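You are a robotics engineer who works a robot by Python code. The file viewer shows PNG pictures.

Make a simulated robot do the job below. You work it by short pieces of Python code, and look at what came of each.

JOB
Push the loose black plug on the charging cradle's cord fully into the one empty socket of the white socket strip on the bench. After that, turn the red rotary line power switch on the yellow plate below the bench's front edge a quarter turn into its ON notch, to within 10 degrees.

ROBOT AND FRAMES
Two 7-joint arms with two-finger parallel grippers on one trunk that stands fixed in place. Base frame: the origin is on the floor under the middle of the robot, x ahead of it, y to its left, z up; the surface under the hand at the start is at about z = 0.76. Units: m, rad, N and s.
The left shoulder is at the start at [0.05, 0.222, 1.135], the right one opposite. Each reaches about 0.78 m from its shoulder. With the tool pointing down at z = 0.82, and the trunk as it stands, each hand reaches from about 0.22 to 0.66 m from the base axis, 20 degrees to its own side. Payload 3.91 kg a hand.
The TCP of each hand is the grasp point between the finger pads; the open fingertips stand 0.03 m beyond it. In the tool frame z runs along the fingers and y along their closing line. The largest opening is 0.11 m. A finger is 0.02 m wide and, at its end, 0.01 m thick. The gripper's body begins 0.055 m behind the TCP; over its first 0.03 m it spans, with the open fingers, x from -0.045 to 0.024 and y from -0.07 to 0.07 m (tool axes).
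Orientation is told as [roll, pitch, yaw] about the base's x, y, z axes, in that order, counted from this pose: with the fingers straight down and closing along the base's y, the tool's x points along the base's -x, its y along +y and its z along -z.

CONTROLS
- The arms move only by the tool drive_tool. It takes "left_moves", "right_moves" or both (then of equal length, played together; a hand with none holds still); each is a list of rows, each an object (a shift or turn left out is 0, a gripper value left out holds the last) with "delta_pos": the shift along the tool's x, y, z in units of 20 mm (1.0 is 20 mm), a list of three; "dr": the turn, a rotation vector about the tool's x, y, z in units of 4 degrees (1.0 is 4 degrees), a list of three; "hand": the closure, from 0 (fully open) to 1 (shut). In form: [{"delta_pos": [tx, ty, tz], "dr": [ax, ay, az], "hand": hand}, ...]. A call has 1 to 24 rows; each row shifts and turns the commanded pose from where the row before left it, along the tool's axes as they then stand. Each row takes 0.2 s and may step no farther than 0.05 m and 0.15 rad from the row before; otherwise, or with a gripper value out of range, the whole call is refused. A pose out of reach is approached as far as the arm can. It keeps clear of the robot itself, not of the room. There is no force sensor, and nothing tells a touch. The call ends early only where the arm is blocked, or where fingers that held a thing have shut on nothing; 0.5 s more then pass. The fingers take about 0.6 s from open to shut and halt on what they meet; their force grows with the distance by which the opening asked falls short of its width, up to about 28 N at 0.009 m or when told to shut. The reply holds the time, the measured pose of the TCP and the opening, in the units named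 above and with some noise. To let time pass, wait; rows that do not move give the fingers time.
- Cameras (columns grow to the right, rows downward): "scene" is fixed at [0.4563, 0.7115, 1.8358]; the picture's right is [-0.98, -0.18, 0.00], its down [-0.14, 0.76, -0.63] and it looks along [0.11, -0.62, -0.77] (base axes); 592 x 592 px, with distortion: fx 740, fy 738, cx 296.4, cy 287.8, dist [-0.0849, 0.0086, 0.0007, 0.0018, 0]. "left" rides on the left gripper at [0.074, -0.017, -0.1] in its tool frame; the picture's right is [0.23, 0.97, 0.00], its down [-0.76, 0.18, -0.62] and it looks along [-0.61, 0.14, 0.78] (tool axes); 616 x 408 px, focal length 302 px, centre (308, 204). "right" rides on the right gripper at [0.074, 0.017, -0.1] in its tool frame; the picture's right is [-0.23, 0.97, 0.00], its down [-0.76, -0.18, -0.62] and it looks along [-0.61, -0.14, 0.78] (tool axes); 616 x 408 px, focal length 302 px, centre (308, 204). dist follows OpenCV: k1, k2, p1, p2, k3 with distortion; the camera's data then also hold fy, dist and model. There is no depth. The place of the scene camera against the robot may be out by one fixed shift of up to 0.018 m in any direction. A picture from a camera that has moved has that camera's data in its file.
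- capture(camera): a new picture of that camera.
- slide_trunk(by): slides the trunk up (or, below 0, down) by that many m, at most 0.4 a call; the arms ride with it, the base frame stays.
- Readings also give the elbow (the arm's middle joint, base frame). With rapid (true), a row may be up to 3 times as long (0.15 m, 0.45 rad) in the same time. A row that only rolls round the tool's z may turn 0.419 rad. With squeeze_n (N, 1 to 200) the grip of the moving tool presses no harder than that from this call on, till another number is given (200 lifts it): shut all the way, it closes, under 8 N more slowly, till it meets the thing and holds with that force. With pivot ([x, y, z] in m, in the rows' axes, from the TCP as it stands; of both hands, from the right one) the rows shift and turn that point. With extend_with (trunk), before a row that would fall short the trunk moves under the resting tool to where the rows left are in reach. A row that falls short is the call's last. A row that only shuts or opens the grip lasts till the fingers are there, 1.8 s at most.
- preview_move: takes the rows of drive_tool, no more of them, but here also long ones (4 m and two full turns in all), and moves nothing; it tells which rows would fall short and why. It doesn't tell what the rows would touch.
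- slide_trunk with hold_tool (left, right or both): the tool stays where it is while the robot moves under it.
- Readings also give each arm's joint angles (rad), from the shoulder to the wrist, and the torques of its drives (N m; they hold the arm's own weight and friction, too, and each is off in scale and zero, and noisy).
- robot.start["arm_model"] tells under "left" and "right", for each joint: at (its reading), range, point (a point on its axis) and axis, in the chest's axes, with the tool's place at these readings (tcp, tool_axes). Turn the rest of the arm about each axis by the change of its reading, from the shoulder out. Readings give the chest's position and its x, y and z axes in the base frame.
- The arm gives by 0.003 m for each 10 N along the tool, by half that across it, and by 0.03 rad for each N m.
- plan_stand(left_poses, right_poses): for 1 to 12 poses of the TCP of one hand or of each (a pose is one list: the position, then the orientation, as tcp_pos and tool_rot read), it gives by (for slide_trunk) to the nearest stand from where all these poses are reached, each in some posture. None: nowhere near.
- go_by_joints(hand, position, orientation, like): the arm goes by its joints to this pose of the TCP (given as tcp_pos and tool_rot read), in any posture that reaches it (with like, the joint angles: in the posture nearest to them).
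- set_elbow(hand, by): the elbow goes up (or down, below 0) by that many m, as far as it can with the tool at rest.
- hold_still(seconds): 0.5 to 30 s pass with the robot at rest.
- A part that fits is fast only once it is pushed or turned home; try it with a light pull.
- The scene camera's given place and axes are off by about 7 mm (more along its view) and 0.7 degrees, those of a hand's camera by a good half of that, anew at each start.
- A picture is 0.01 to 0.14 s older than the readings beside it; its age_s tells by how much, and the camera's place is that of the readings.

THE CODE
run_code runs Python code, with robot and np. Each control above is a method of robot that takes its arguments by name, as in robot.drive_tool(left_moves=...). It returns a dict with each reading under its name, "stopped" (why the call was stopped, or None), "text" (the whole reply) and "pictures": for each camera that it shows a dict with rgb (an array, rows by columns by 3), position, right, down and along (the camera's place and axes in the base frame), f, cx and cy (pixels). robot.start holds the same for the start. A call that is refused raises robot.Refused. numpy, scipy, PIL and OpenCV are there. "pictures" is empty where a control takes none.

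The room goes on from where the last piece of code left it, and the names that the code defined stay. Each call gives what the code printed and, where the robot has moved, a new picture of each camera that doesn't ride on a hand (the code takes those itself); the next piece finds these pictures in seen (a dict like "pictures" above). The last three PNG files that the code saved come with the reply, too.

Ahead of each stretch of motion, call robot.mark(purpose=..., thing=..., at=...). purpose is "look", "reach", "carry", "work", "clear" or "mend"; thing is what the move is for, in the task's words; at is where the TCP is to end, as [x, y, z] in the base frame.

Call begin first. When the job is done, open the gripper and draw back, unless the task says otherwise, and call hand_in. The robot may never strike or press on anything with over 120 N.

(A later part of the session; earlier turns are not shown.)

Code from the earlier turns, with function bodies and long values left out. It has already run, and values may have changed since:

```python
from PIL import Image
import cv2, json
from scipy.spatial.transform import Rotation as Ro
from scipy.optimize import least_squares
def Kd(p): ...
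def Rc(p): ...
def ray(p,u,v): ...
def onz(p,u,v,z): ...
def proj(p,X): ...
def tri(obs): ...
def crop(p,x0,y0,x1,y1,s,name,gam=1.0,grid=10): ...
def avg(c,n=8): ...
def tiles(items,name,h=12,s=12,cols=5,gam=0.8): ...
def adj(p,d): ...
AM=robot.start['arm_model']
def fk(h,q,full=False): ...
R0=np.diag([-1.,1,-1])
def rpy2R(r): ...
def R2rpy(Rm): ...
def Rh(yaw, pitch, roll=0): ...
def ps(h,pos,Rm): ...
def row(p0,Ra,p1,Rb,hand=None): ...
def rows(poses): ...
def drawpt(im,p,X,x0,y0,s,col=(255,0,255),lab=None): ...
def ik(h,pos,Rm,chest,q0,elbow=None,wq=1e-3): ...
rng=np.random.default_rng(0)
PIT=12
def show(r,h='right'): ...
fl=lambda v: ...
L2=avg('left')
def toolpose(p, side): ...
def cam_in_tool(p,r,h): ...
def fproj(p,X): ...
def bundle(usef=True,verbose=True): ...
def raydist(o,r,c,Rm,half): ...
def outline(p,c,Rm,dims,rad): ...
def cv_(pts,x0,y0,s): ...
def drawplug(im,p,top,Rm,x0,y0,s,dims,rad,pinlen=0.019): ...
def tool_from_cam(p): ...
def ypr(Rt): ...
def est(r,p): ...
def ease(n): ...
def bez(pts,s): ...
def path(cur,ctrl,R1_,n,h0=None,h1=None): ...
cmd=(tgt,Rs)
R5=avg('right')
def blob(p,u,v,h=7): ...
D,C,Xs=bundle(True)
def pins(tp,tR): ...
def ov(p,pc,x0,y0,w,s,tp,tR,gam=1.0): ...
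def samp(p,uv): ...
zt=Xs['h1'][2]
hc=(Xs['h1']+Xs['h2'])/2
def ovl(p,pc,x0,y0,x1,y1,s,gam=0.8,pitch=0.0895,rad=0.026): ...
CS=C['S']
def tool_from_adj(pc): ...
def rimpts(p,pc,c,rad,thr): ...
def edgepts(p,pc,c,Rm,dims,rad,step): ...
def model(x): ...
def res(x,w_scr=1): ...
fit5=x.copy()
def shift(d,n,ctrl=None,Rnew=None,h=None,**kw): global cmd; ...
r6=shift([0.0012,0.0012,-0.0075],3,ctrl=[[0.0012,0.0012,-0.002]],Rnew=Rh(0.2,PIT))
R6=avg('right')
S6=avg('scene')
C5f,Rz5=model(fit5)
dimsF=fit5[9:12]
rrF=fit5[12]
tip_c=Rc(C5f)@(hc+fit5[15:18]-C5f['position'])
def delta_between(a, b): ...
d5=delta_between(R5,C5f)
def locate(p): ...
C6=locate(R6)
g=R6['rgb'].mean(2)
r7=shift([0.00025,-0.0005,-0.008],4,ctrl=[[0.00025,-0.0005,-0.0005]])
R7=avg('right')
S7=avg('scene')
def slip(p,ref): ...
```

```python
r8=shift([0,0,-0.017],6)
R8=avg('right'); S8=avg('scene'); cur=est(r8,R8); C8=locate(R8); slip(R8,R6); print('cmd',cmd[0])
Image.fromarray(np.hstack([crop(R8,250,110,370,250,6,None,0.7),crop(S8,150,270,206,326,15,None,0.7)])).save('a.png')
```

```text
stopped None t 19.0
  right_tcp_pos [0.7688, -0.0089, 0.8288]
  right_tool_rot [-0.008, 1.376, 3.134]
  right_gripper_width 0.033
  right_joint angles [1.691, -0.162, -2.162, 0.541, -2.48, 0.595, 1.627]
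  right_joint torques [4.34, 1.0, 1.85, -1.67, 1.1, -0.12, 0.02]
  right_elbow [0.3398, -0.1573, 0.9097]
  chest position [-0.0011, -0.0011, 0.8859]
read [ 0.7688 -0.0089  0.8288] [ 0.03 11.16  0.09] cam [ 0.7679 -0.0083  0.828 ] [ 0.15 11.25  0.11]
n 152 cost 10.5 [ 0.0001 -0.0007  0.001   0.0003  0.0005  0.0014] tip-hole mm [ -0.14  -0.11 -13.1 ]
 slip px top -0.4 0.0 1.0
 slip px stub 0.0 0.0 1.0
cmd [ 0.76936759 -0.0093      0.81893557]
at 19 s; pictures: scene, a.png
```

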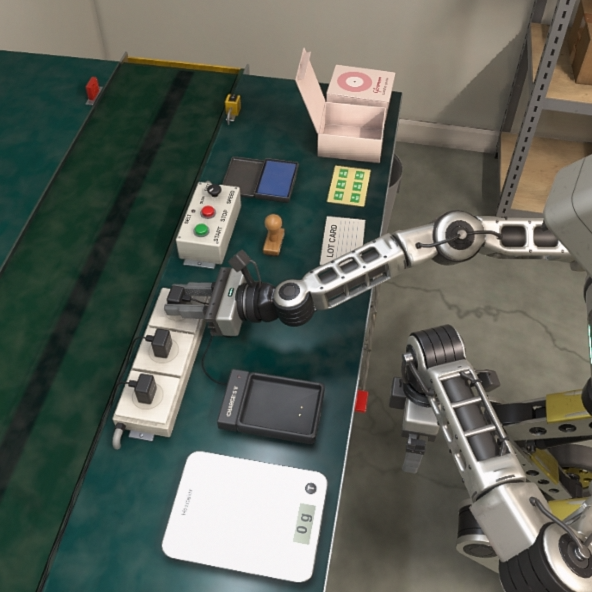

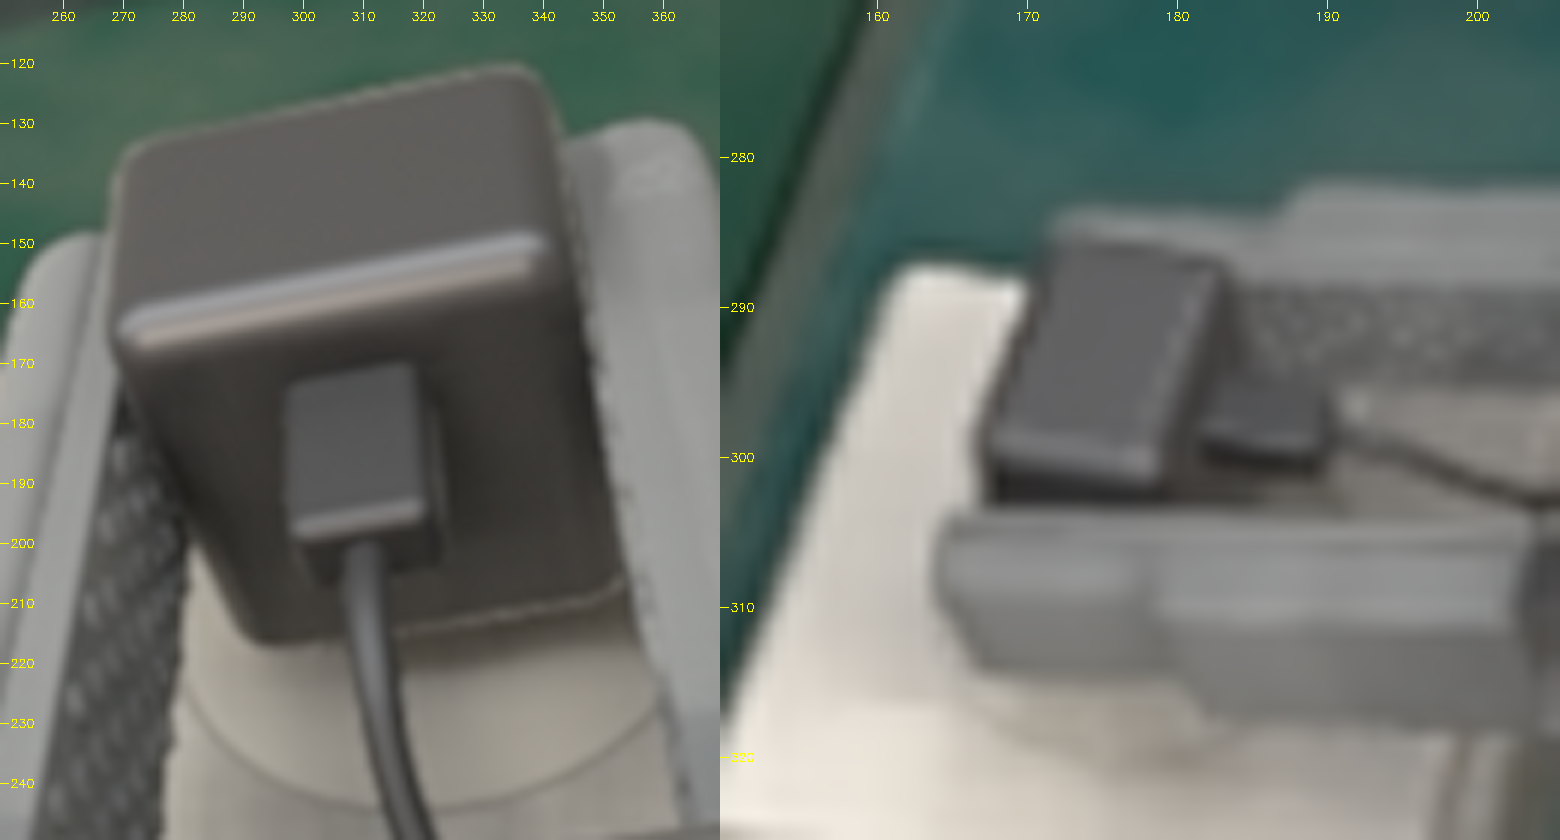

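```python
r9=shift([0.0003,0,-0.013],5,Rnew=Rh(0.2,PIT+1.2))
R9=avg('right'); S9=avg('scene'); cur=est(r9,R9); C9=locate(R9); slip(R9,R6); print('cmd',cmd[0])
Image.fromarray(np.hstack([crop(R9,250,110,370,250,6,None,0.7),crop(S9,150,270,206,326,15,None,0.7)])).save('a.png')
```

```text
stopped None t 20.1
  right_tcp_pos [0.769, -0.0075, 0.8229]
  right_tool_rot [-0.01, 1.371, 3.134]
  right_gripper_width 0.033
  right_joint angles [1.674, -0.169, -2.159, 0.52, -2.482, 0.586, 1.621]
  right_joint torques [-0.78, 1.27, 1.01, 1.04, 2.19, -0.22, 0.15]
  right_elbow [0.3395, -0.1559, 0.9028]
  chest position [-0.0021, 0.0006, 0.8851]
read [ 0.769  -0.0075  0.8229] [ 0.15 11.45  0.12] cam [ 0.7703 -0.0084  0.8216] [ 0.2  11.43  0.16]
n 142 cost 10.1 [-0.      0.0001 -0.0008  0.0014  0.      0.0007] tip-hole mm [  0.17  -0.13 -18.81]
 slip px top 0.0 -0.4 1.0
 slip px stub 0.0 -0.4 1.0
cmd [ 0.76966759 -0.0093      0.80593557]
at 20 s; pictures: scene, a.png
```

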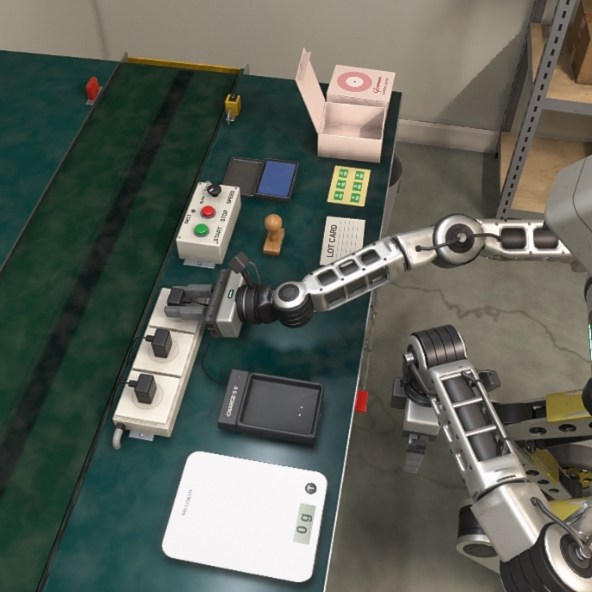

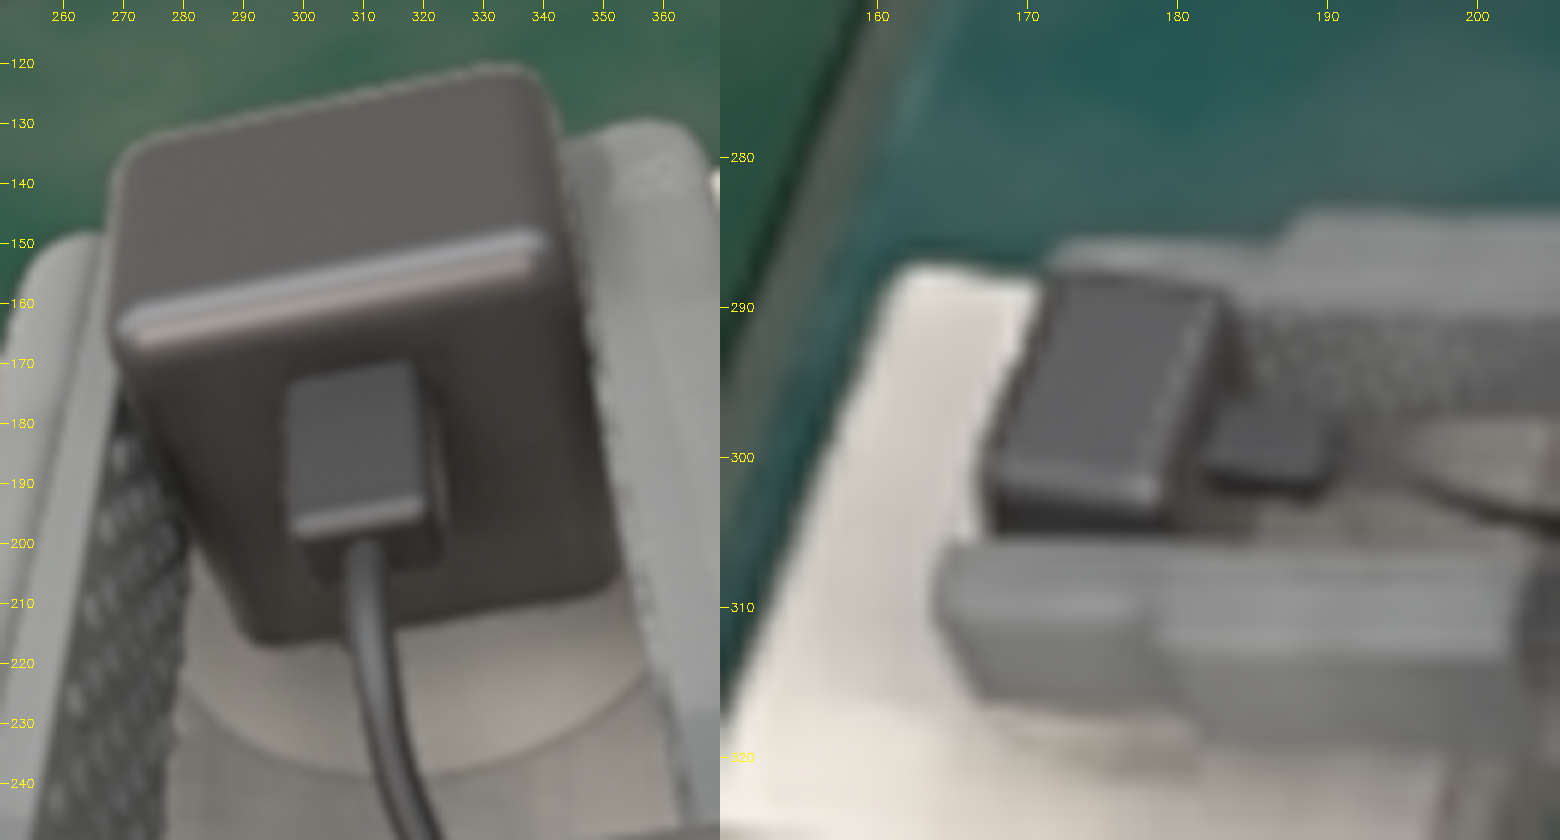

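```python
r10=shift([0,0,-0.006],3,Rnew=Rh(0.2,PIT+2.2))
R10=avg('right'); S10=avg('scene'); cur=est(r10,R10); C10=locate(R10); slip(R10,R6); print('cmd',cmd[0])
```

```text
stopped None t 21.1
  right_tcp_pos [0.7702, -0.0086, 0.8156]
  right_tool_rot [0.003, 1.355, -3.139]
  right_gripper_width 0.033
  right_joint angles [1.656, -0.18, -2.154, 0.492, -2.457, 0.579, 1.587]
  right_joint torques [-0.31, 1.9, 1.23, 2.1, 2.15, 0.06, 0.1]
  right_elbow [0.3375, -0.1523, 0.9008]
  chest position [-0.002, 0.0006, 0.885]
read [ 0.7702 -0.0086  0.8156] [-0.03 12.36 -0.04] cam [ 0.7704 -0.0088  0.8166] [-0.11 12.36  0.03]
n 146 cost 14.8 [0.0003 0.0011 0.0016 0.0017 0.0013 0.0031] tip-hole mm [  0.29  -0.33 -26.56]
 slip px top -2.2 -13.2 0.99
 slip px stub -3.8 -11.2 0.98
cmd [ 0.76966759 -0.0093      0.79993557]
at 21 s; pictures: scene
```

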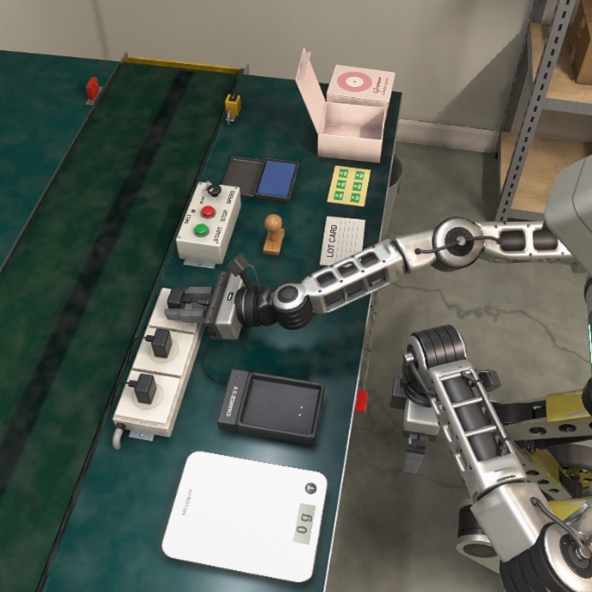

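```python
def seatview(p,pc,ps_):
    a=crop(p,110,90,380,250,4,None,0.6,20); b=crop(ps_,125,278,205,358,8,None,0.6)
    for i in range(3):
        drawplug(a,pc,hc+Rz5@[0,0.088*i,dimsF[2]],Rz5,110,90,4,dimsF,rrF,0); drawplug(b,CS,hc+Rz5@[0,0.088*i,dimsF[2]],Rz5,125,278,8,dimsF,rrF,0)
    return np.hstack([a,b])
Image.fromarray(seatview(R10,C10,S10)).save('a.png')
Image.fromarray(np.hstack([drawplug(crop(p,250,95,370,245,7,None,0.6),pc,hc+[0,0,dimsF[2]],Rz5,250,95,7,dimsF,rrF,0) for p,pc in[(R9,C9),(R10,C10)]])).save('b.png')
# plug top displacement seen by scene camera
def sshift(a,b,box):
    x0,y0,x1,y1=box
    A=cv2.resize(a['rgb'].mean(2).astype(np.float32)[y0:y1,x0:x1],None,fx=20,fy=20,interpolation=cv2.INTER_CUBIC);B=cv2.resize(b['rgb'].mean(2).astype(np.float32)[y0-5:y1+5,x0-5:x1+5],None,fx=20,fy=20,interpolation=cv2.INTER_CUBIC)
    _,mx,_,l=cv2.minMaxLoc(cv2.matchTemplate(B,A,cv2.TM_CCOEFF_NORMED)); return l[0]/20-5,l[1]/20-5,mx
print(sshift(S9,S10,(165,290,182,304)),sshift(S9,S8,(165,290,182,304)))
```

```text
(0.0, 0.04999999999999982, 0.9973699450492859) (-0.40000000000000036, -1.35, 0.9808440804481506)
at 21 s; pictures: a.png, b.png
```

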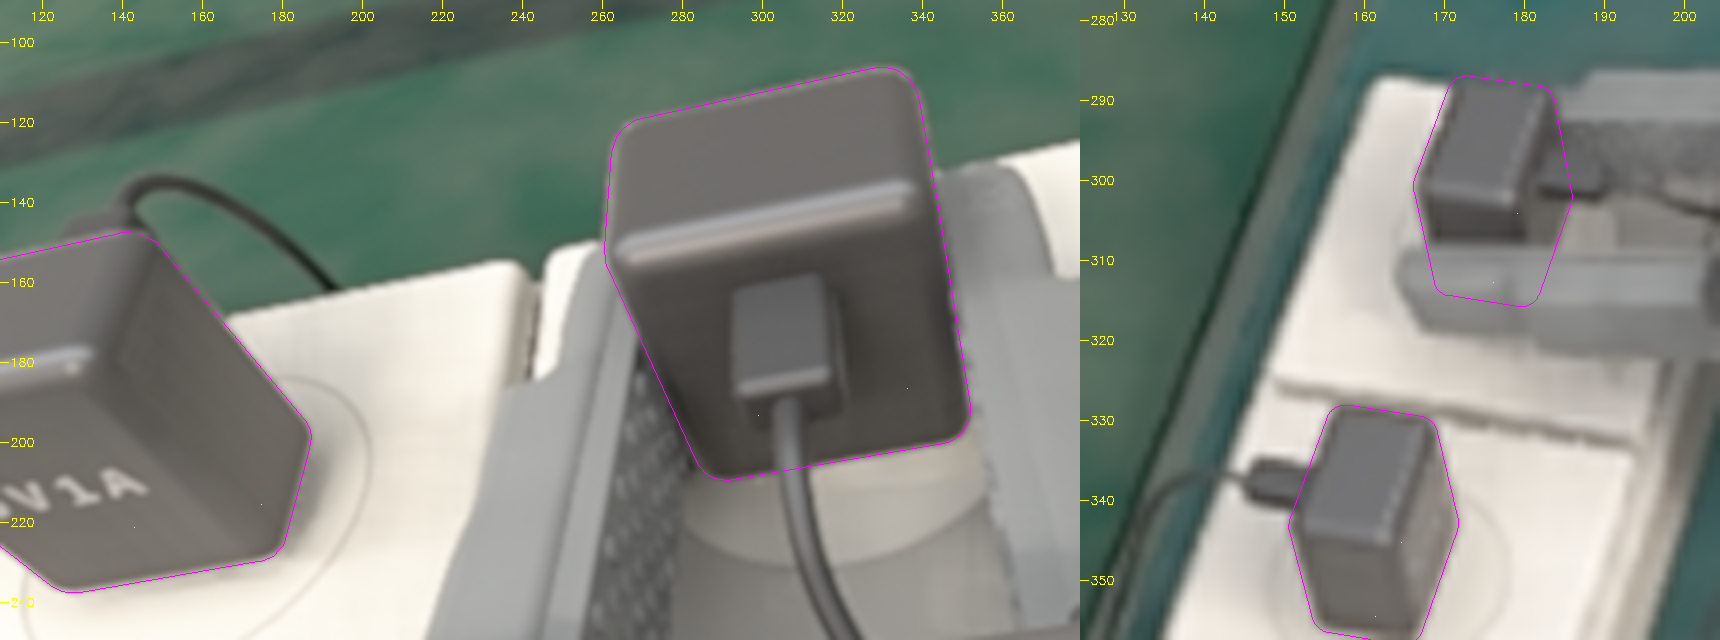

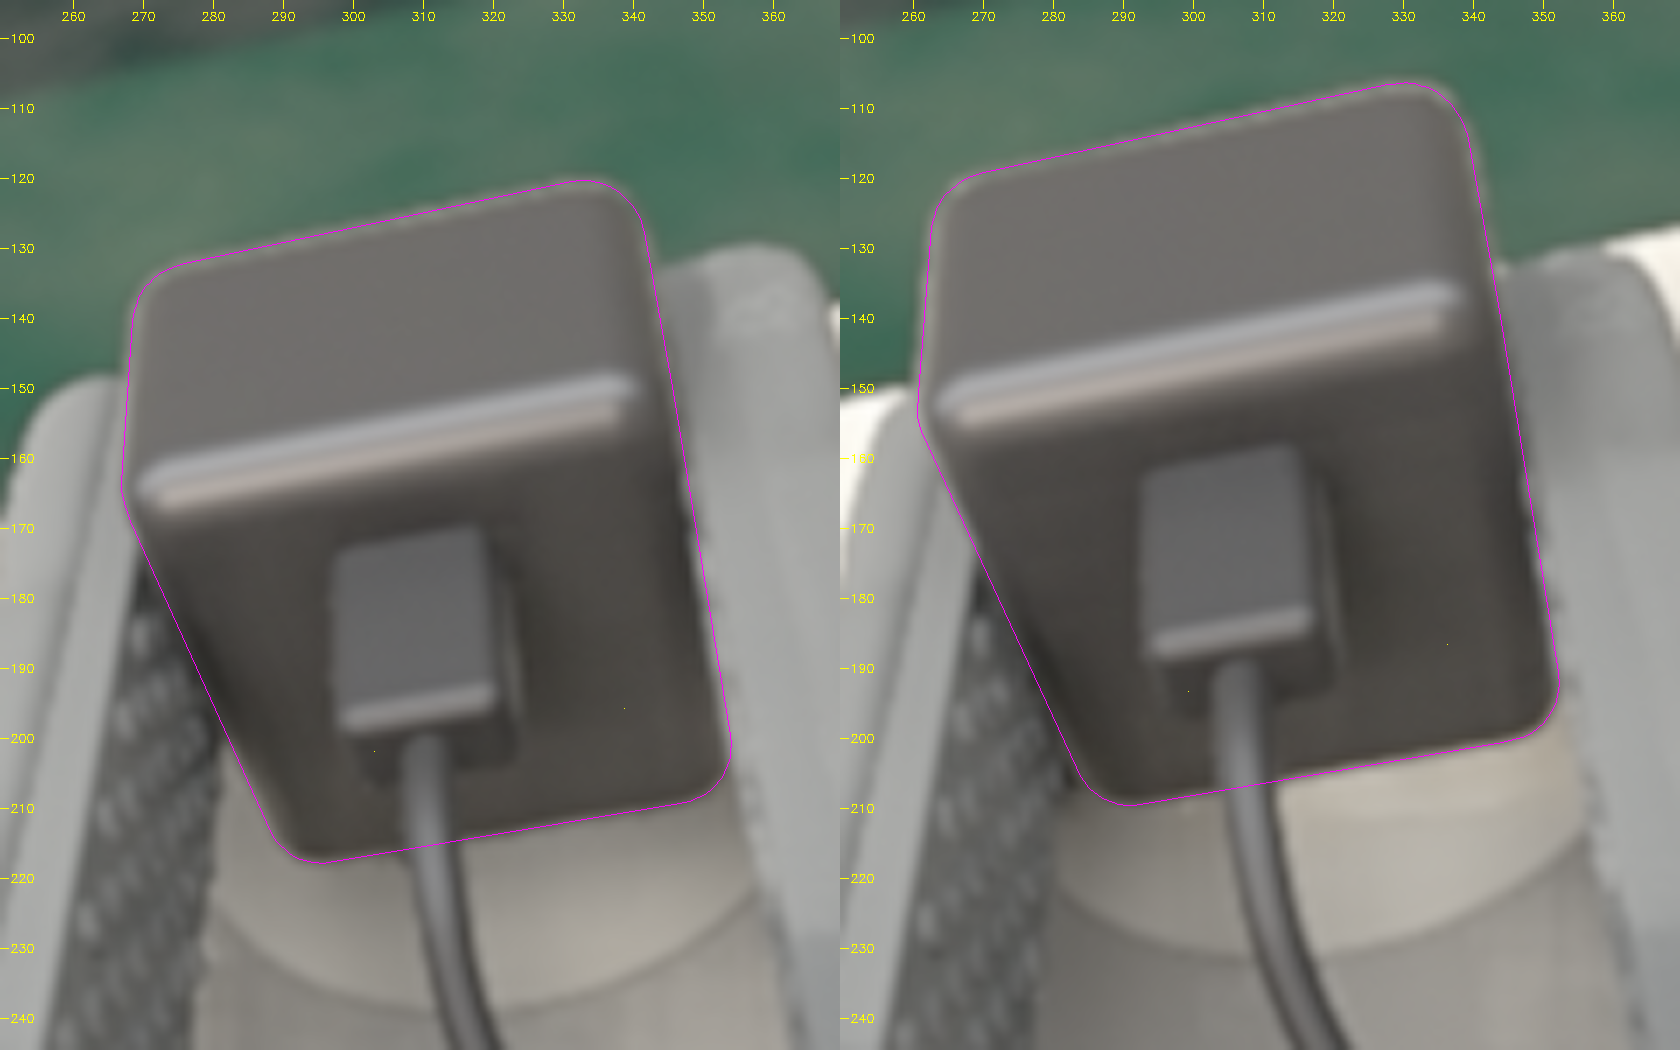

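```python
robot.mark(purpose='work',thing='light pull to check the black plug',at=fl(cmd[0]+[0,0,0.019]))
r11=shift([0.0002,0,0.019],5,Rnew=Rh(0.1,PIT+0.1))
R11=avg('right'); S11=avg('scene'); cur=est(r11,R11); C11=locate(R11); slip(R11,R10); print('cmd',cmd[0])
print(sshift(S10,S11,(165,290,182,304)))
Image.fromarray(seatview(R11,C11,S11)).save('a.png')
```

```text
stopped None t 22.3
  right_tcp_pos [0.7701, -0.0086, 0.8156]
  right_tool_rot [-0.004, 1.356, 3.136]
  right_gripper_width 0.0333
  right_joint angles [1.674, -0.164, -2.155, 0.534, -2.477, 0.595, 1.614]
  right_joint torques [13.79, 0.93, 3.6, -4.91, -0.97, -0.12, 0.05]
  right_elbow [0.3421, -0.1538, 0.9054]
  chest position [0.0018, 0.0007, 0.885]
read [ 0.7701 -0.0086  0.8156] [-0.09 12.31  0.05] cam [ 0.7693 -0.009   0.8154] [-0.06 12.3   0.01]
n 141 cost 12.3 [ 0.     -0.0004  0.0011  0.0022  0.0023  0.0017] tip-hole mm [  0.06  -0.39 -26.39]
 slip px top 0.0 0.0 1.0
 slip px stub 0.0 0.0 1.0
cmd [ 0.76986759 -0.0093      0.81893557]
(0.0, -0.04999999999999982, 0.9995289444923401)
at 22 s; pictures: scene, a.png
```

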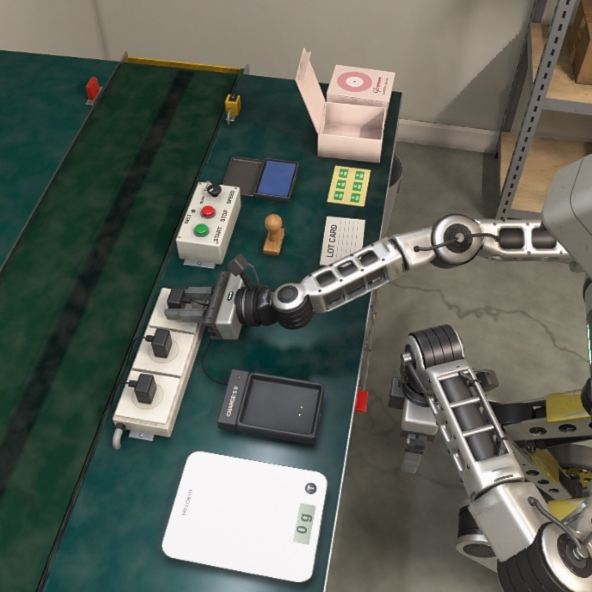

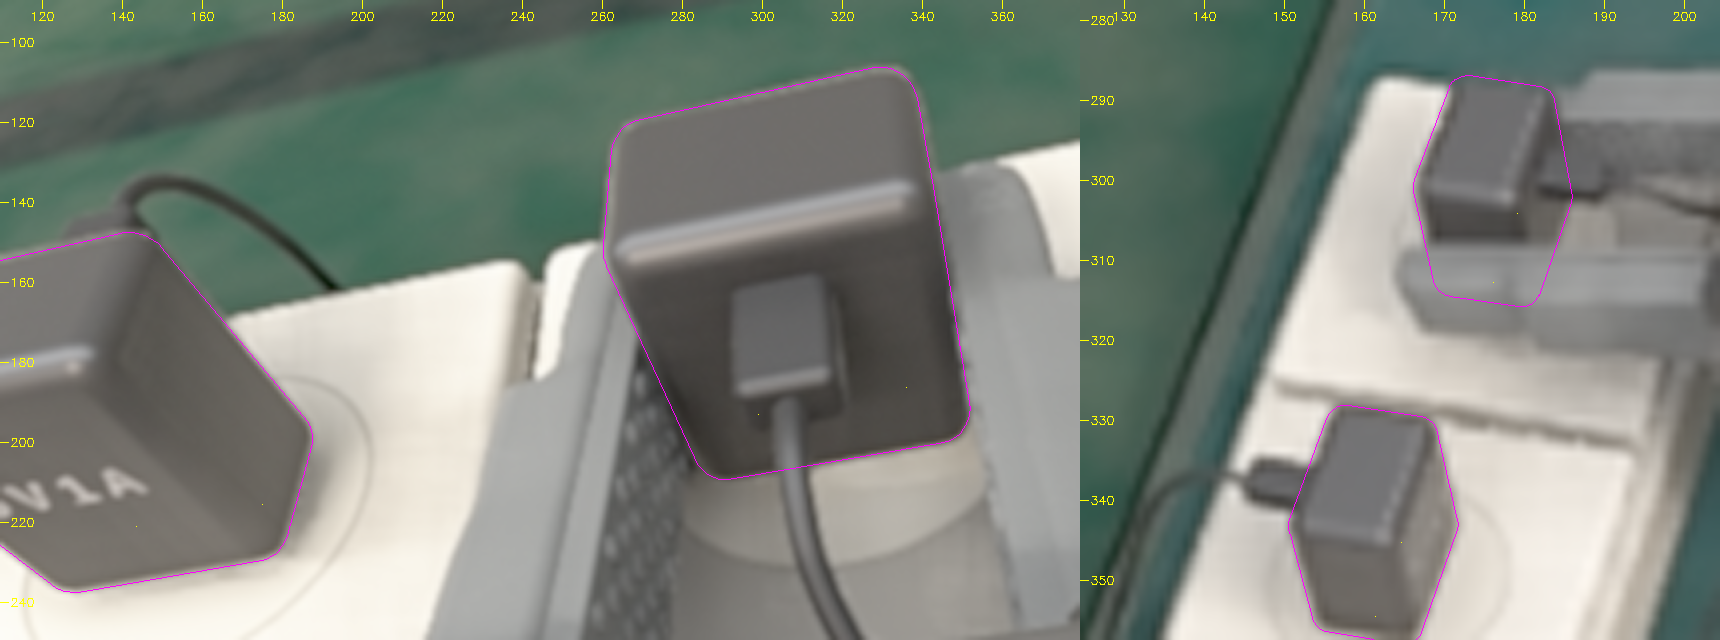

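```python
CL2=adj(L2,D['L']); CL=C['L']
crop(L2,65,70,215,170,10,'a.png',0.8)
print('k1',tri([(CS,367.4,391),(CL,195.9,41.3),(CL2,129.6,87)]))
print('k2',tri([(CS,365.1,409.6),(CL,219.8,47.3),(CL2,168.7,94.5)]))
print('plate tl',tri([(CL,175,59.5),(CL2,89.5,122)]))
print('plate br',tri([(CL,233.8,57.7),(CL2,197,104.7)]))
print('box',tri([(CL,168.5,61),(CL2,75.5,127)]))
crop(S11,330,230,592,592,4,'b.png',0.7,20)
```

```text
k1 (array([ 0.4412797 , -0.0174026 ,  0.61154462]), [array([0.2, 0.7]), array([-0.4,  0. ]), array([-0.4,  0.5])])
k2 (array([0.44034404, 0.02377013, 0.61216192]), [array([0.2, 0.9]), array([-0.5, -0.4]), array([-0.7,  1.1])])
plate tl (array([ 0.46437041, -0.0357574 ,  0.66172002]), [array([0. , 0.1]), array([-0.1, -0.1])])
plate br (array([0.46545305, 0.04139644, 0.56203787]), [array([-0.1, -0. ]), array([0., 0.])])
box (array([ 0.46494026, -0.04133835,  0.67523225]), [array([0. , 0.1]), array([-0.2, -0.2])])
at 22 s; pictures: a.png, b.png
```

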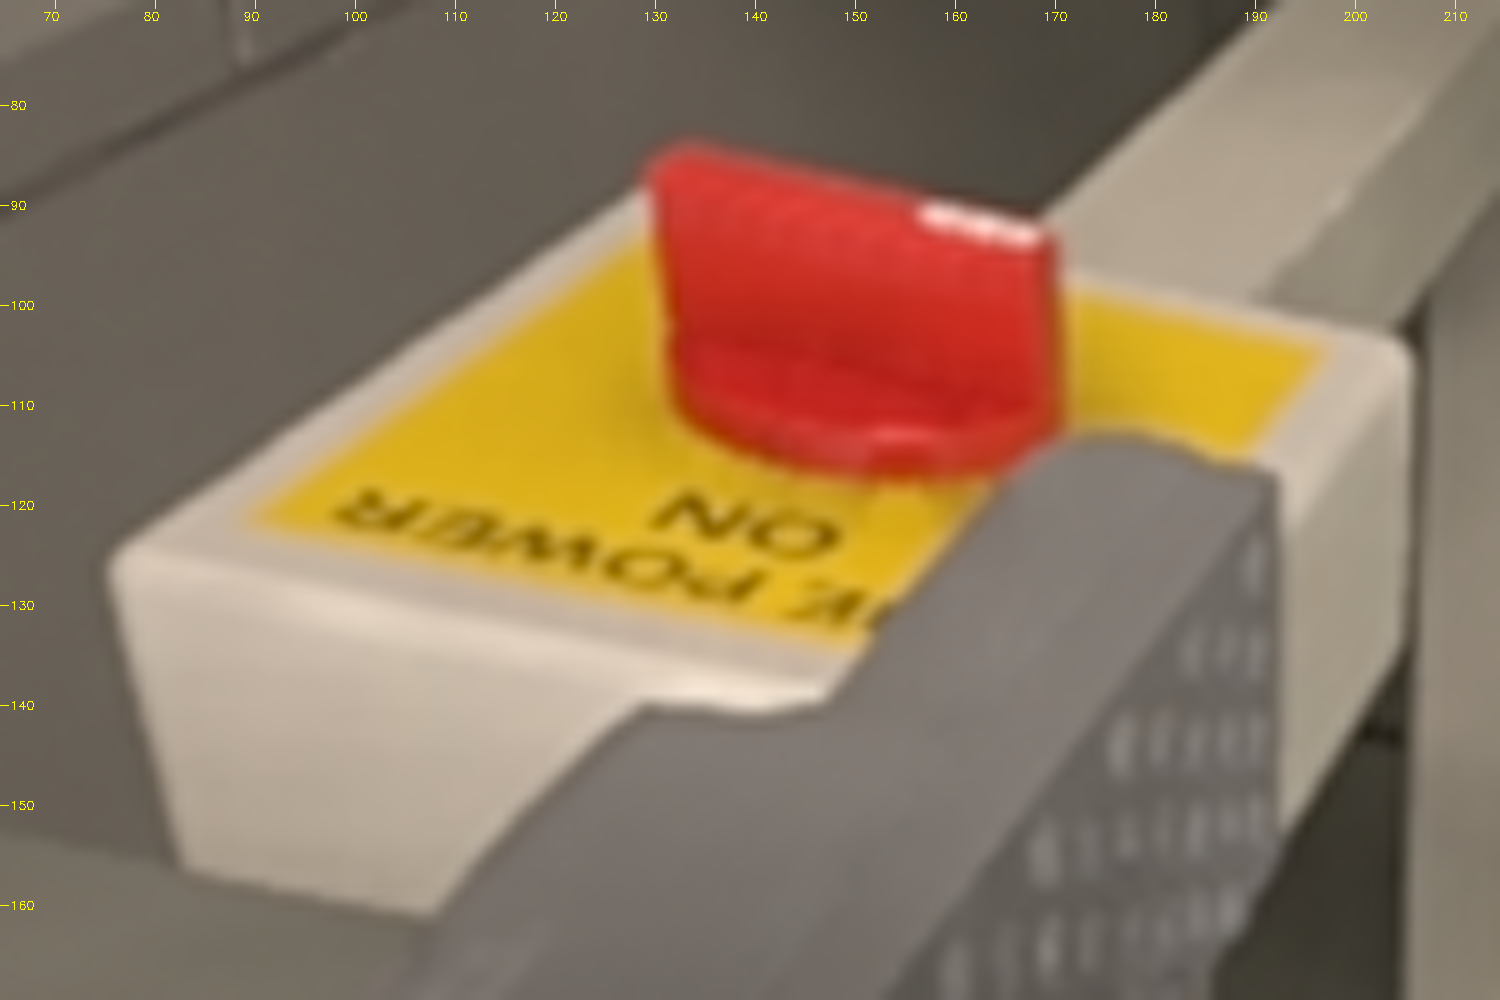

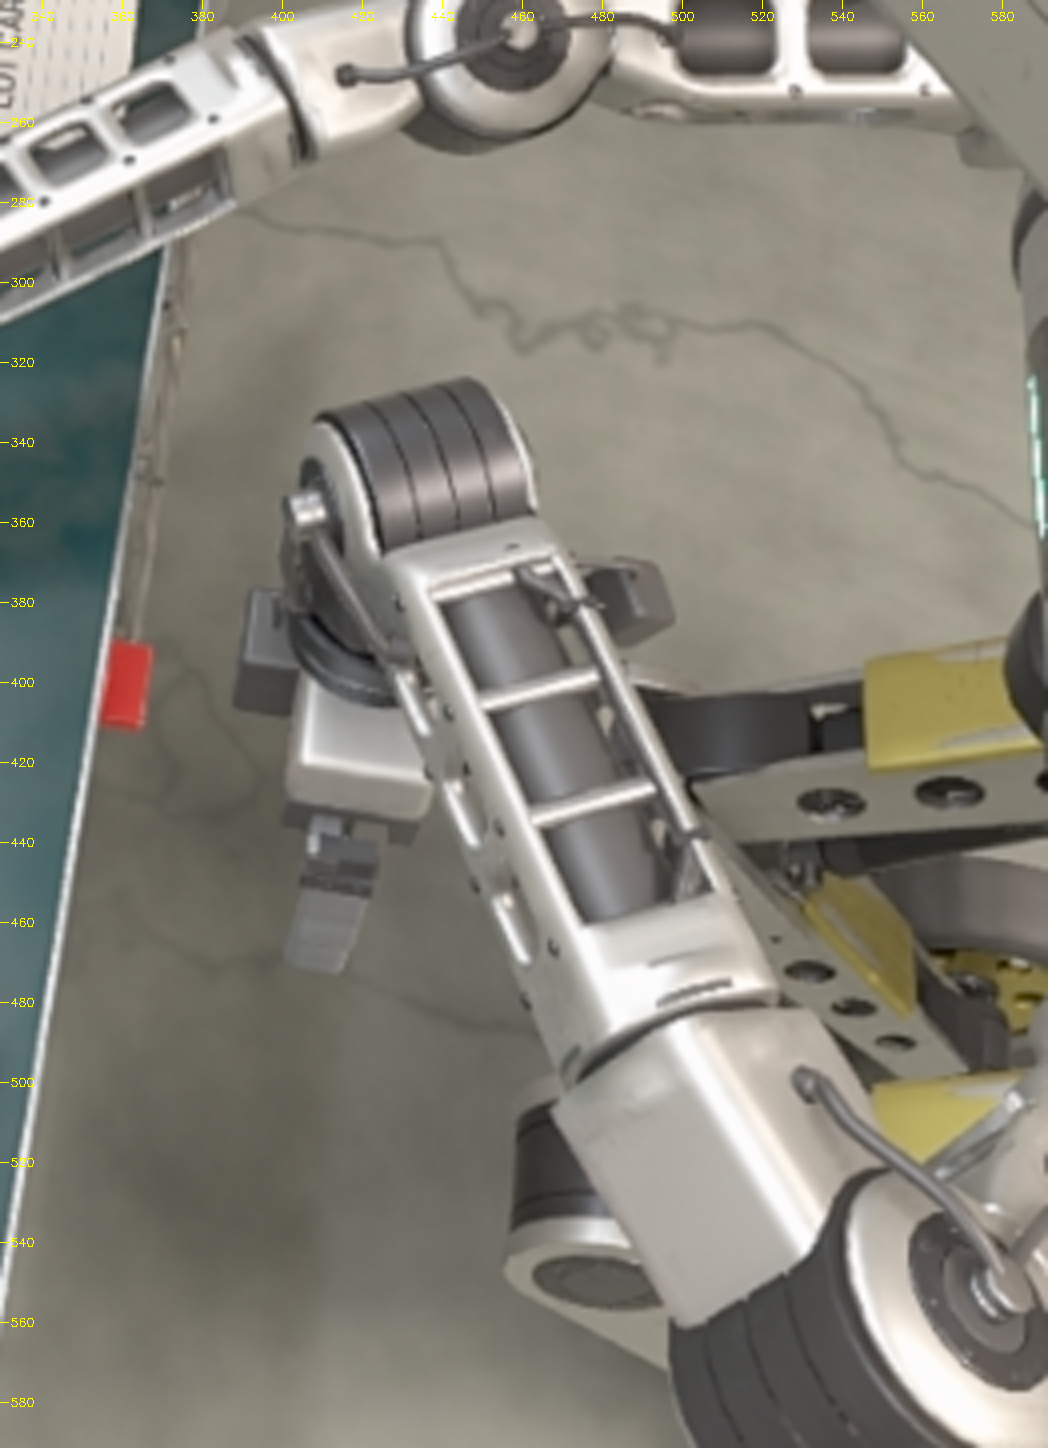

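```python
from scipy.interpolate import CubicSpline, PchipInterpolator
sw=np.array([0.4255,0.003,0.607])
W=np.array([[*cmd[0],0.1,PIT+0.1,0],
 [0.752,-0.0095,0.850,0,12,0],
 [0.70,-0.013,0.868,0,14,0],
 [0.58,-0.025,0.860,0,20,0],
 [0.47,-0.033,0.835,0,27,-5],
 [0.405,-0.033,0.785,0,28,-22],
 [0.385,-0.022,0.715,0,20,-55],
 [0.383,-0.006,0.645,0,7,-82],
 [0.392,0.003,0.607,0,0,-90]])
def spline(W,n,rw=0.25):
    Rl_=[Rh(*w[3:]) for w in W]
    d=[np.hypot(np.linalg.norm(W[i+1,:3]-W[i,:3]),rw*Ro.from_matrix(Rl_[i].T@Rl_[i+1]).magnitude()) for i in range(len(W)-1)]
    s=np.r_[0,np.cumsum(d)]; f=PchipInterpolator(s/s[-1],W)
    v=np.minimum(1,np.minimum(np.arange(n)+.6,n-np.arange(n)-.4)/4); t=np.r_[0,np.cumsum(v)]/v.sum()
    return [(w[:3],Rh(*w[3:])) for w in f(t)]
pp=spline(W,22)
mv=rows(pp); print(max(np.linalg.norm(m['delta_pos'])*.02 for m in mv),max(np.linalg.norm(m['dr'])*np.radians(4) for m in mv))
print(robot.preview_move(right_moves=rows(pp+[(sw,Rh(0,0,-90)),(sw,Rh(0,0,3))]))['text'])
q=np.array(r11['right_joint angles'])
for p_,R_ in pp+[(sw,Rh(0,0,-90)),(sw,Rh(0,0,3))]:
    q,e=ik('right',p_,R_,0.884,q); print(np.round(p_+0.03*R_[:,2],3),np.round(p_-0.19*R_[:,2],3),np.round(q,2),np.round(fk('right',q,True)[2][3]+[0,0,.884],2))
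```

```text
0.045373918883378876 0.1699986495766969
right hand would fall short: row 20, 21, 22, 23, 24 (row 20: joint 3, 6 at its end (1 is at the shoulder); short by 0.01 m and 0.052 rad; another posture of the arm reaches the last pose; with extend_with the robot looks for a place from which the rows are in reach)
[ 0.799 -0.009  0.813] [ 0.584 -0.01   0.859] [ 1.68 -0.16 -2.15  0.53 -2.47  0.59  1.61] [ 0.34 -0.16  0.9 ]
[ 0.797 -0.009  0.82 ] [ 0.582 -0.01   0.866] [ 1.7  -0.15 -2.15  0.58 -2.47  0.61  1.61] [ 0.34 -0.16  0.91]
[ 0.788 -0.009  0.837] [ 0.573 -0.009  0.882] [ 1.76 -0.1  -2.14  0.69 -2.47  0.66  1.63] [ 0.34 -0.17  0.93]
[ 0.767 -0.01   0.852] [ 0.552 -0.01   0.899] [ 1.85 -0.03 -2.13  0.9  -2.49  0.75  1.69] [ 0.34 -0.2   0.96]
[ 0.726 -0.013  0.861] [ 0.513 -0.013  0.914] [ 1.95  0.07 -2.12  1.18 -2.48  0.89  1.75] [ 0.33 -0.23  0.99]
[ 0.682 -0.017  0.858] [ 0.471 -0.017  0.919] [ 2.03  0.15 -2.11  1.42 -2.47  1.    1.8 ] [ 0.32 -0.25  1.01]
[ 0.638 -0.022  0.853] [ 0.429 -0.022  0.923] [ 2.09  0.21 -2.1   1.63 -2.44  1.1   1.85] [ 0.31 -0.27  1.02]
[ 0.594 -0.026  0.848] [ 0.388 -0.026  0.926] [ 2.14  0.25 -2.08  1.81 -2.39  1.19  1.89] [ 0.3  -0.28  1.03]
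[ 0.549 -0.03   0.838] [ 0.348 -0.03   0.928] [ 2.19  0.28 -2.06  1.97 -2.32  1.27  1.91] [ 0.29 -0.29  1.05]
[ 0.508 -0.033  0.826] [ 0.311 -0.033  0.924] [ 2.22  0.29 -2.04  2.1  -2.27  1.33  1.94] [ 0.29 -0.29  1.05]
[ 0.474 -0.033  0.81 ] [ 0.279 -0.033  0.911] [ 2.24  0.26 -2.05  2.21 -2.26  1.4   1.97] [ 0.29 -0.28  1.06]
[ 0.445 -0.033  0.788] [ 0.25  -0.033  0.891] [ 2.24  0.2  -2.07  2.3  -2.26  1.46  1.97] [ 0.29 -0.26  1.06]
[ 0.429 -0.033  0.766] [ 0.235 -0.033  0.87 ] [ 2.23  0.13 -2.11  2.34 -2.29  1.49  1.94] [ 0.29 -0.25  1.06]
[ 0.422 -0.031  0.748] [ 0.225 -0.031  0.847] [ 2.21  0.05 -2.17  2.35 -2.33  1.52  1.91] [ 0.3  -0.22  1.05]
[ 0.417 -0.028  0.73 ] [ 0.216 -0.028  0.821] [ 2.19 -0.06 -2.24  2.35 -2.37  1.56  1.87] [ 0.3  -0.19  1.05]
[ 0.414 -0.024  0.713] [ 0.209 -0.024  0.793] [ 2.16 -0.18 -2.31  2.32 -2.4   1.61  1.82] [ 0.3  -0.15  1.03]
[ 0.413 -0.02   0.694] [ 0.204 -0.02   0.763] [ 2.11 -0.3  -2.38  2.28 -2.42  1.66  1.78] [ 0.3  -0.12  1.02]
[ 0.413 -0.015  0.676] [ 0.2   -0.015  0.731] [ 2.03 -0.39 -2.46  2.22 -2.44  1.73  1.7 ] [ 0.3  -0.1   0.99]
[ 0.413 -0.01   0.657] [ 0.196 -0.01   0.696] [ 1.86 -0.4  -2.51  2.13 -2.53  1.87  1.54] [ 0.31 -0.1   0.95]
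[ 0.413 -0.005  0.638] [ 0.194 -0.005  0.662] [ 1.71 -0.4  -2.56  2.03 -2.63  1.98  1.39] [ 0.32 -0.1   0.91]
[ 0.417 -0.001  0.622] [ 0.197 -0.001  0.633] [ 1.6  -0.35 -2.57  1.93 -2.75  2.01  1.22] [ 0.33 -0.11  0.88]
[0.421 0.002 0.611] [0.201 0.002 0.614] [ 1.52 -0.31 -2.57  1.85 -2.86  2.01  1.11] [ 0.33 -0.12  0.85]
[0.422 0.003 0.607] [0.202 0.003 0.607] [ 1.51 -0.32 -2.57  1.83 -2.86  2.01  1.09] [ 0.33 -0.12  0.85]
[0.456 0.003 0.607] [0.236 0.003 0.607] [ 1.52 -0.3  -2.57  1.78 -2.86  1.97  1.08] [ 0.33 -0.12  0.85]
[0.455 0.003 0.607] [0.236 0.003 0.607] [ 1.52 -0.3  -2.57  1.78 -2.86  1.97  2.7 ] [ 0.33 -0.12  0.85]
at 22 s; pictures: scene
```

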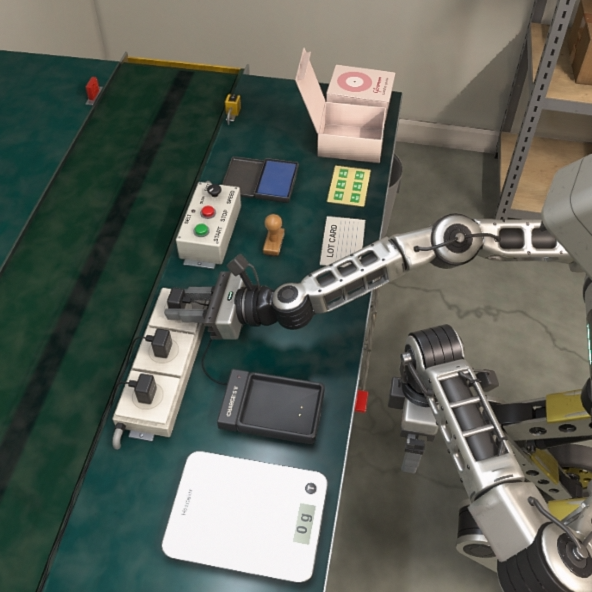

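```python
for h in ['right','left']:
  rg=np.array(AM[h]['range'])
  for el in [-0.05,-0.12,-0.18,-0.24]:
    found=[]
    for i in range(20):
        q,e=ik(h,sw,Rh(0,0,-90),0.884,rng.uniform(rg[:,0],rg[:,1]),el,1e-4)
        if e<2e-3 and abs(fk(h,q,True)[2][3][2]-el)<0.005 and not any(np.abs(q-f_).max()<0.15 for f_ in found):
            found.append(q); print(h,el,np.round(q,2),np.round(fk(h,q,True)[2][3],3))
print(r11['left_joint angles'],r11['left_tcp_pos'],r11['left_tool_rot'])
def tryW(W,n=20):
    pp=spline(np.array(W,float),n); return robot.preview_move(right_moves=rows(pp+[(sw,Rh(0,0,-90)),(sw,Rh(0,0,3))]))['text']
w0_=[*cmd[0],0.1,PIT+0.1,0]
print(tryW([w0_,[0.752,-0.0095,0.850,0,10,0],[0.70,-0.015,0.868,0,6,0],[0.58,-0.04,0.860,5,0,0],[0.46,-0.06,0.845,15,0,-5],[0.405,-0.06,0.79,20,0,-22],[0.385,-0.04,0.715,20,0,-55],[0.383,-0.01,0.645,10,0,-82],[0.392,0.003,0.607,0,0,-90]]))
print(tryW([w0_,[0.752,-0.0095,0.850,0,10,0],[0.70,-0.013,0.868,0,6,0],[0.58,-0.025,0.860,0,0,0],[0.46,-0.033,0.845,0,-10,-5],[0.405,-0.033,0.79,0,-15,-22],[0.385,-0.02,0.715,0,-12,-55],[0.383,-0.006,0.645,0,-5,-82],[0.392,0.003,0.607,0,0,-90]]))
```

```text
right -0.05 [ 1.45 -0.22 -2.55  1.77  0.13 -1.99 -2.14] [ 0.334 -0.146 -0.05 ]
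right -0.12 [ 1.2   0.05 -2.24  1.77 -0.35 -1.94 -2.56] [ 0.323 -0.223 -0.12 ]
right -0.12 [ 1.2   0.05 -2.24  1.77  2.79  1.94  0.58] [ 0.323 -0.223 -0.12 ]
right -0.18 [ 0.94  0.2  -1.95  1.77 -0.67 -1.79 -2.84] [ 0.284 -0.265 -0.18 ]
right -0.24 [ 0.61  0.27 -1.59  1.77  2.17  1.54  0.07] [ 0.216 -0.283 -0.24 ]
left -0.05 [ 1.45 -0.2  -2.55  1.78  0.11 -1.99  1.  ] [ 0.335  0.151 -0.05 ]
left -0.12 [ 1.2   0.07 -2.24  1.78 -0.36 -1.94  0.58] [ 0.323  0.229 -0.12 ]
left -0.12 [ 1.2   0.07 -2.24  1.78  2.78  1.94 -2.56] [ 0.323  0.229 -0.12 ]
left -0.18 [ 0.94  0.23 -1.95  1.78 -0.68 -1.79  0.3 ] [ 0.283  0.271 -0.18 ]
left -0.18 [ 0.94  0.23 -1.95  1.78  2.46  1.79 -2.84] [ 0.283  0.271 -0.18 ]
left -0.24 [ 0.6   0.29 -1.58  1.78 -0.97 -1.54  0.07] [ 0.214  0.288 -0.24 ]
[2.278, 0.785, -1.866, 1.967, 2.103, -1.593, 1.114] [0.368, 0.1676, 0.8538] [0.001, -0.002, 0.001]
right hand would fall short: row 8, 9, 10, 11, 12, 13, 14, 15, 16, 17, 18, 19, 20, 21, 22 (row 8: joint 3, 5 at its end (1 is at the shoulder); short by 0.042 m and 0.07 rad; another posture of the arm reaches the last pose; with extend_with the robot looks for a place from which the rows are in reach)
right hand would fall short: row 11, 12, 13, 14, 15, 16, 17, 18, 19, 20, 21, 22 (row 11: the arm would meet the robot's body; short by 0.029 m and 0.14 rad; another posture of the arm reaches the last pose; with extend_with the robot looks for a place from which the rows are in reach)
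at 22 s; pictures: scene
```

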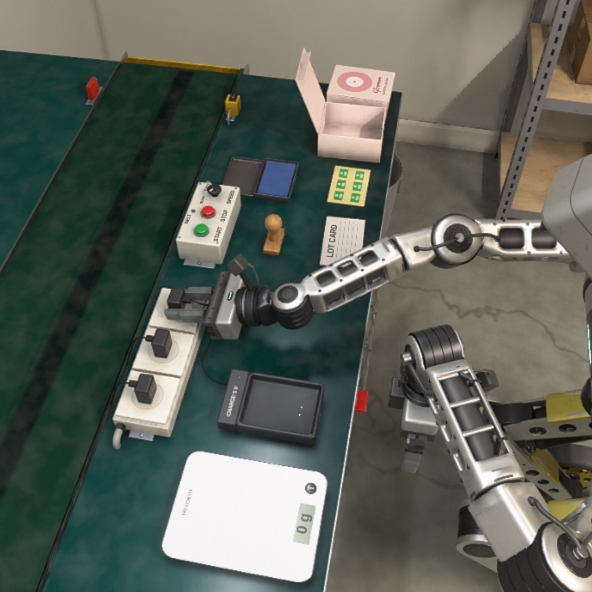

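```python
pl=np.array([0.3675,0.1685,0.8528]); Rl=R0.copy()
presw=np.array([0.392,0.003,0.607])
ql=np.array(r11['left_joint angles'])
qe,e=ik('left',presw,Rh(0,0,-90),0.884,np.array([0.6,0.29,-1.58,1.78,-0.97,-1.54,0.07]),-0.23,1e-4); print(np.round(qe,2))
for s in np.linspace(0,1,11):
    p_,Rt,pts=fk('left',ql+(qe-ql)*s,True); print(np.round(p_+[0,0,.884]+0.03*Rt[:,2],3),np.round(pts[5]+[0,0,.884],3),np.round(pts[3]+[0,0,.884],3),np.round(Rt[:,2],2))
for roll in (-90,90):
    Re=Rh(0,0,roll); print(roll,np.degrees(Ro.from_matrix(Rl.T@Re).magnitude()))
    pp=path((pl,Rl),[[0.36,0.14,0.70],[0.36,0.03,0.61],presw],Re,20)
    print(robot.preview_move(left_moves=rows(pp+[(sw,Re),(sw,Rh(0,0,roll+93))]))['text'])
```

```text
[ 0.67  0.28 -1.75  1.85 -0.94 -1.7   0.11]
[0.367 0.168 0.822] [0.366 0.169 1.042] [0.224 0.419 1.025] [ 0. -0. -1.]
[0.414 0.186 0.777] [0.387 0.152 0.992] [0.253 0.408 1.001] [ 0.12  0.15 -0.98]
[0.455 0.195 0.736] [0.398 0.135 0.94 ] [0.277 0.396 0.97 ] [ 0.26  0.27 -0.93]
[0.489 0.195 0.7  ] [0.401 0.119 0.886] [0.296 0.383 0.935] [ 0.4   0.35 -0.85]
[0.514 0.184 0.668] [0.395 0.102 0.833] [0.309 0.37  0.896] [ 0.54  0.37 -0.75]
[0.528 0.163 0.64 ] [0.38  0.085 0.782] [0.314 0.357 0.854] [ 0.68  0.35 -0.65]
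[0.531 0.134 0.617] [0.357 0.069 0.735] [0.312 0.343 0.811] [ 0.79  0.3  -0.53]
[0.521 0.1   0.602] [0.326 0.052 0.692] [0.303 0.33  0.768] [ 0.89  0.22 -0.41]
[0.498 0.064 0.594] [0.289 0.035 0.656] [0.285 0.315 0.726] [ 0.95  0.13 -0.28]
[0.465 0.031 0.596] [0.247 0.019 0.628] [0.26  0.301 0.688] [ 0.99  0.05 -0.14]
[0.422 0.003 0.607] [0.202 0.003 0.607] [0.229 0.287 0.654] [ 1.  0. -0.]
-90 120.00000000000001
left hand would fall short: row 17, 18, 19, 20 (row 17: joint 3, 6 at its end (1 is at the shoulder); short by 0.005 m and 0.087 rad; another posture of the arm reaches the last pose; with extend_with the robot looks for a place from which the rows are in reach)
90 120.00000000000001
left hand would fall short: row 10, 18, 19, 20, 21 (row 10: joint 4 at its end (1 is at the shoulder); short by 0.019 m and 0.122 rad; another posture of the arm reaches the last pose; with extend_with the robot looks for a place from which the rows are in reach)
at 22 s; pictures: scene
```

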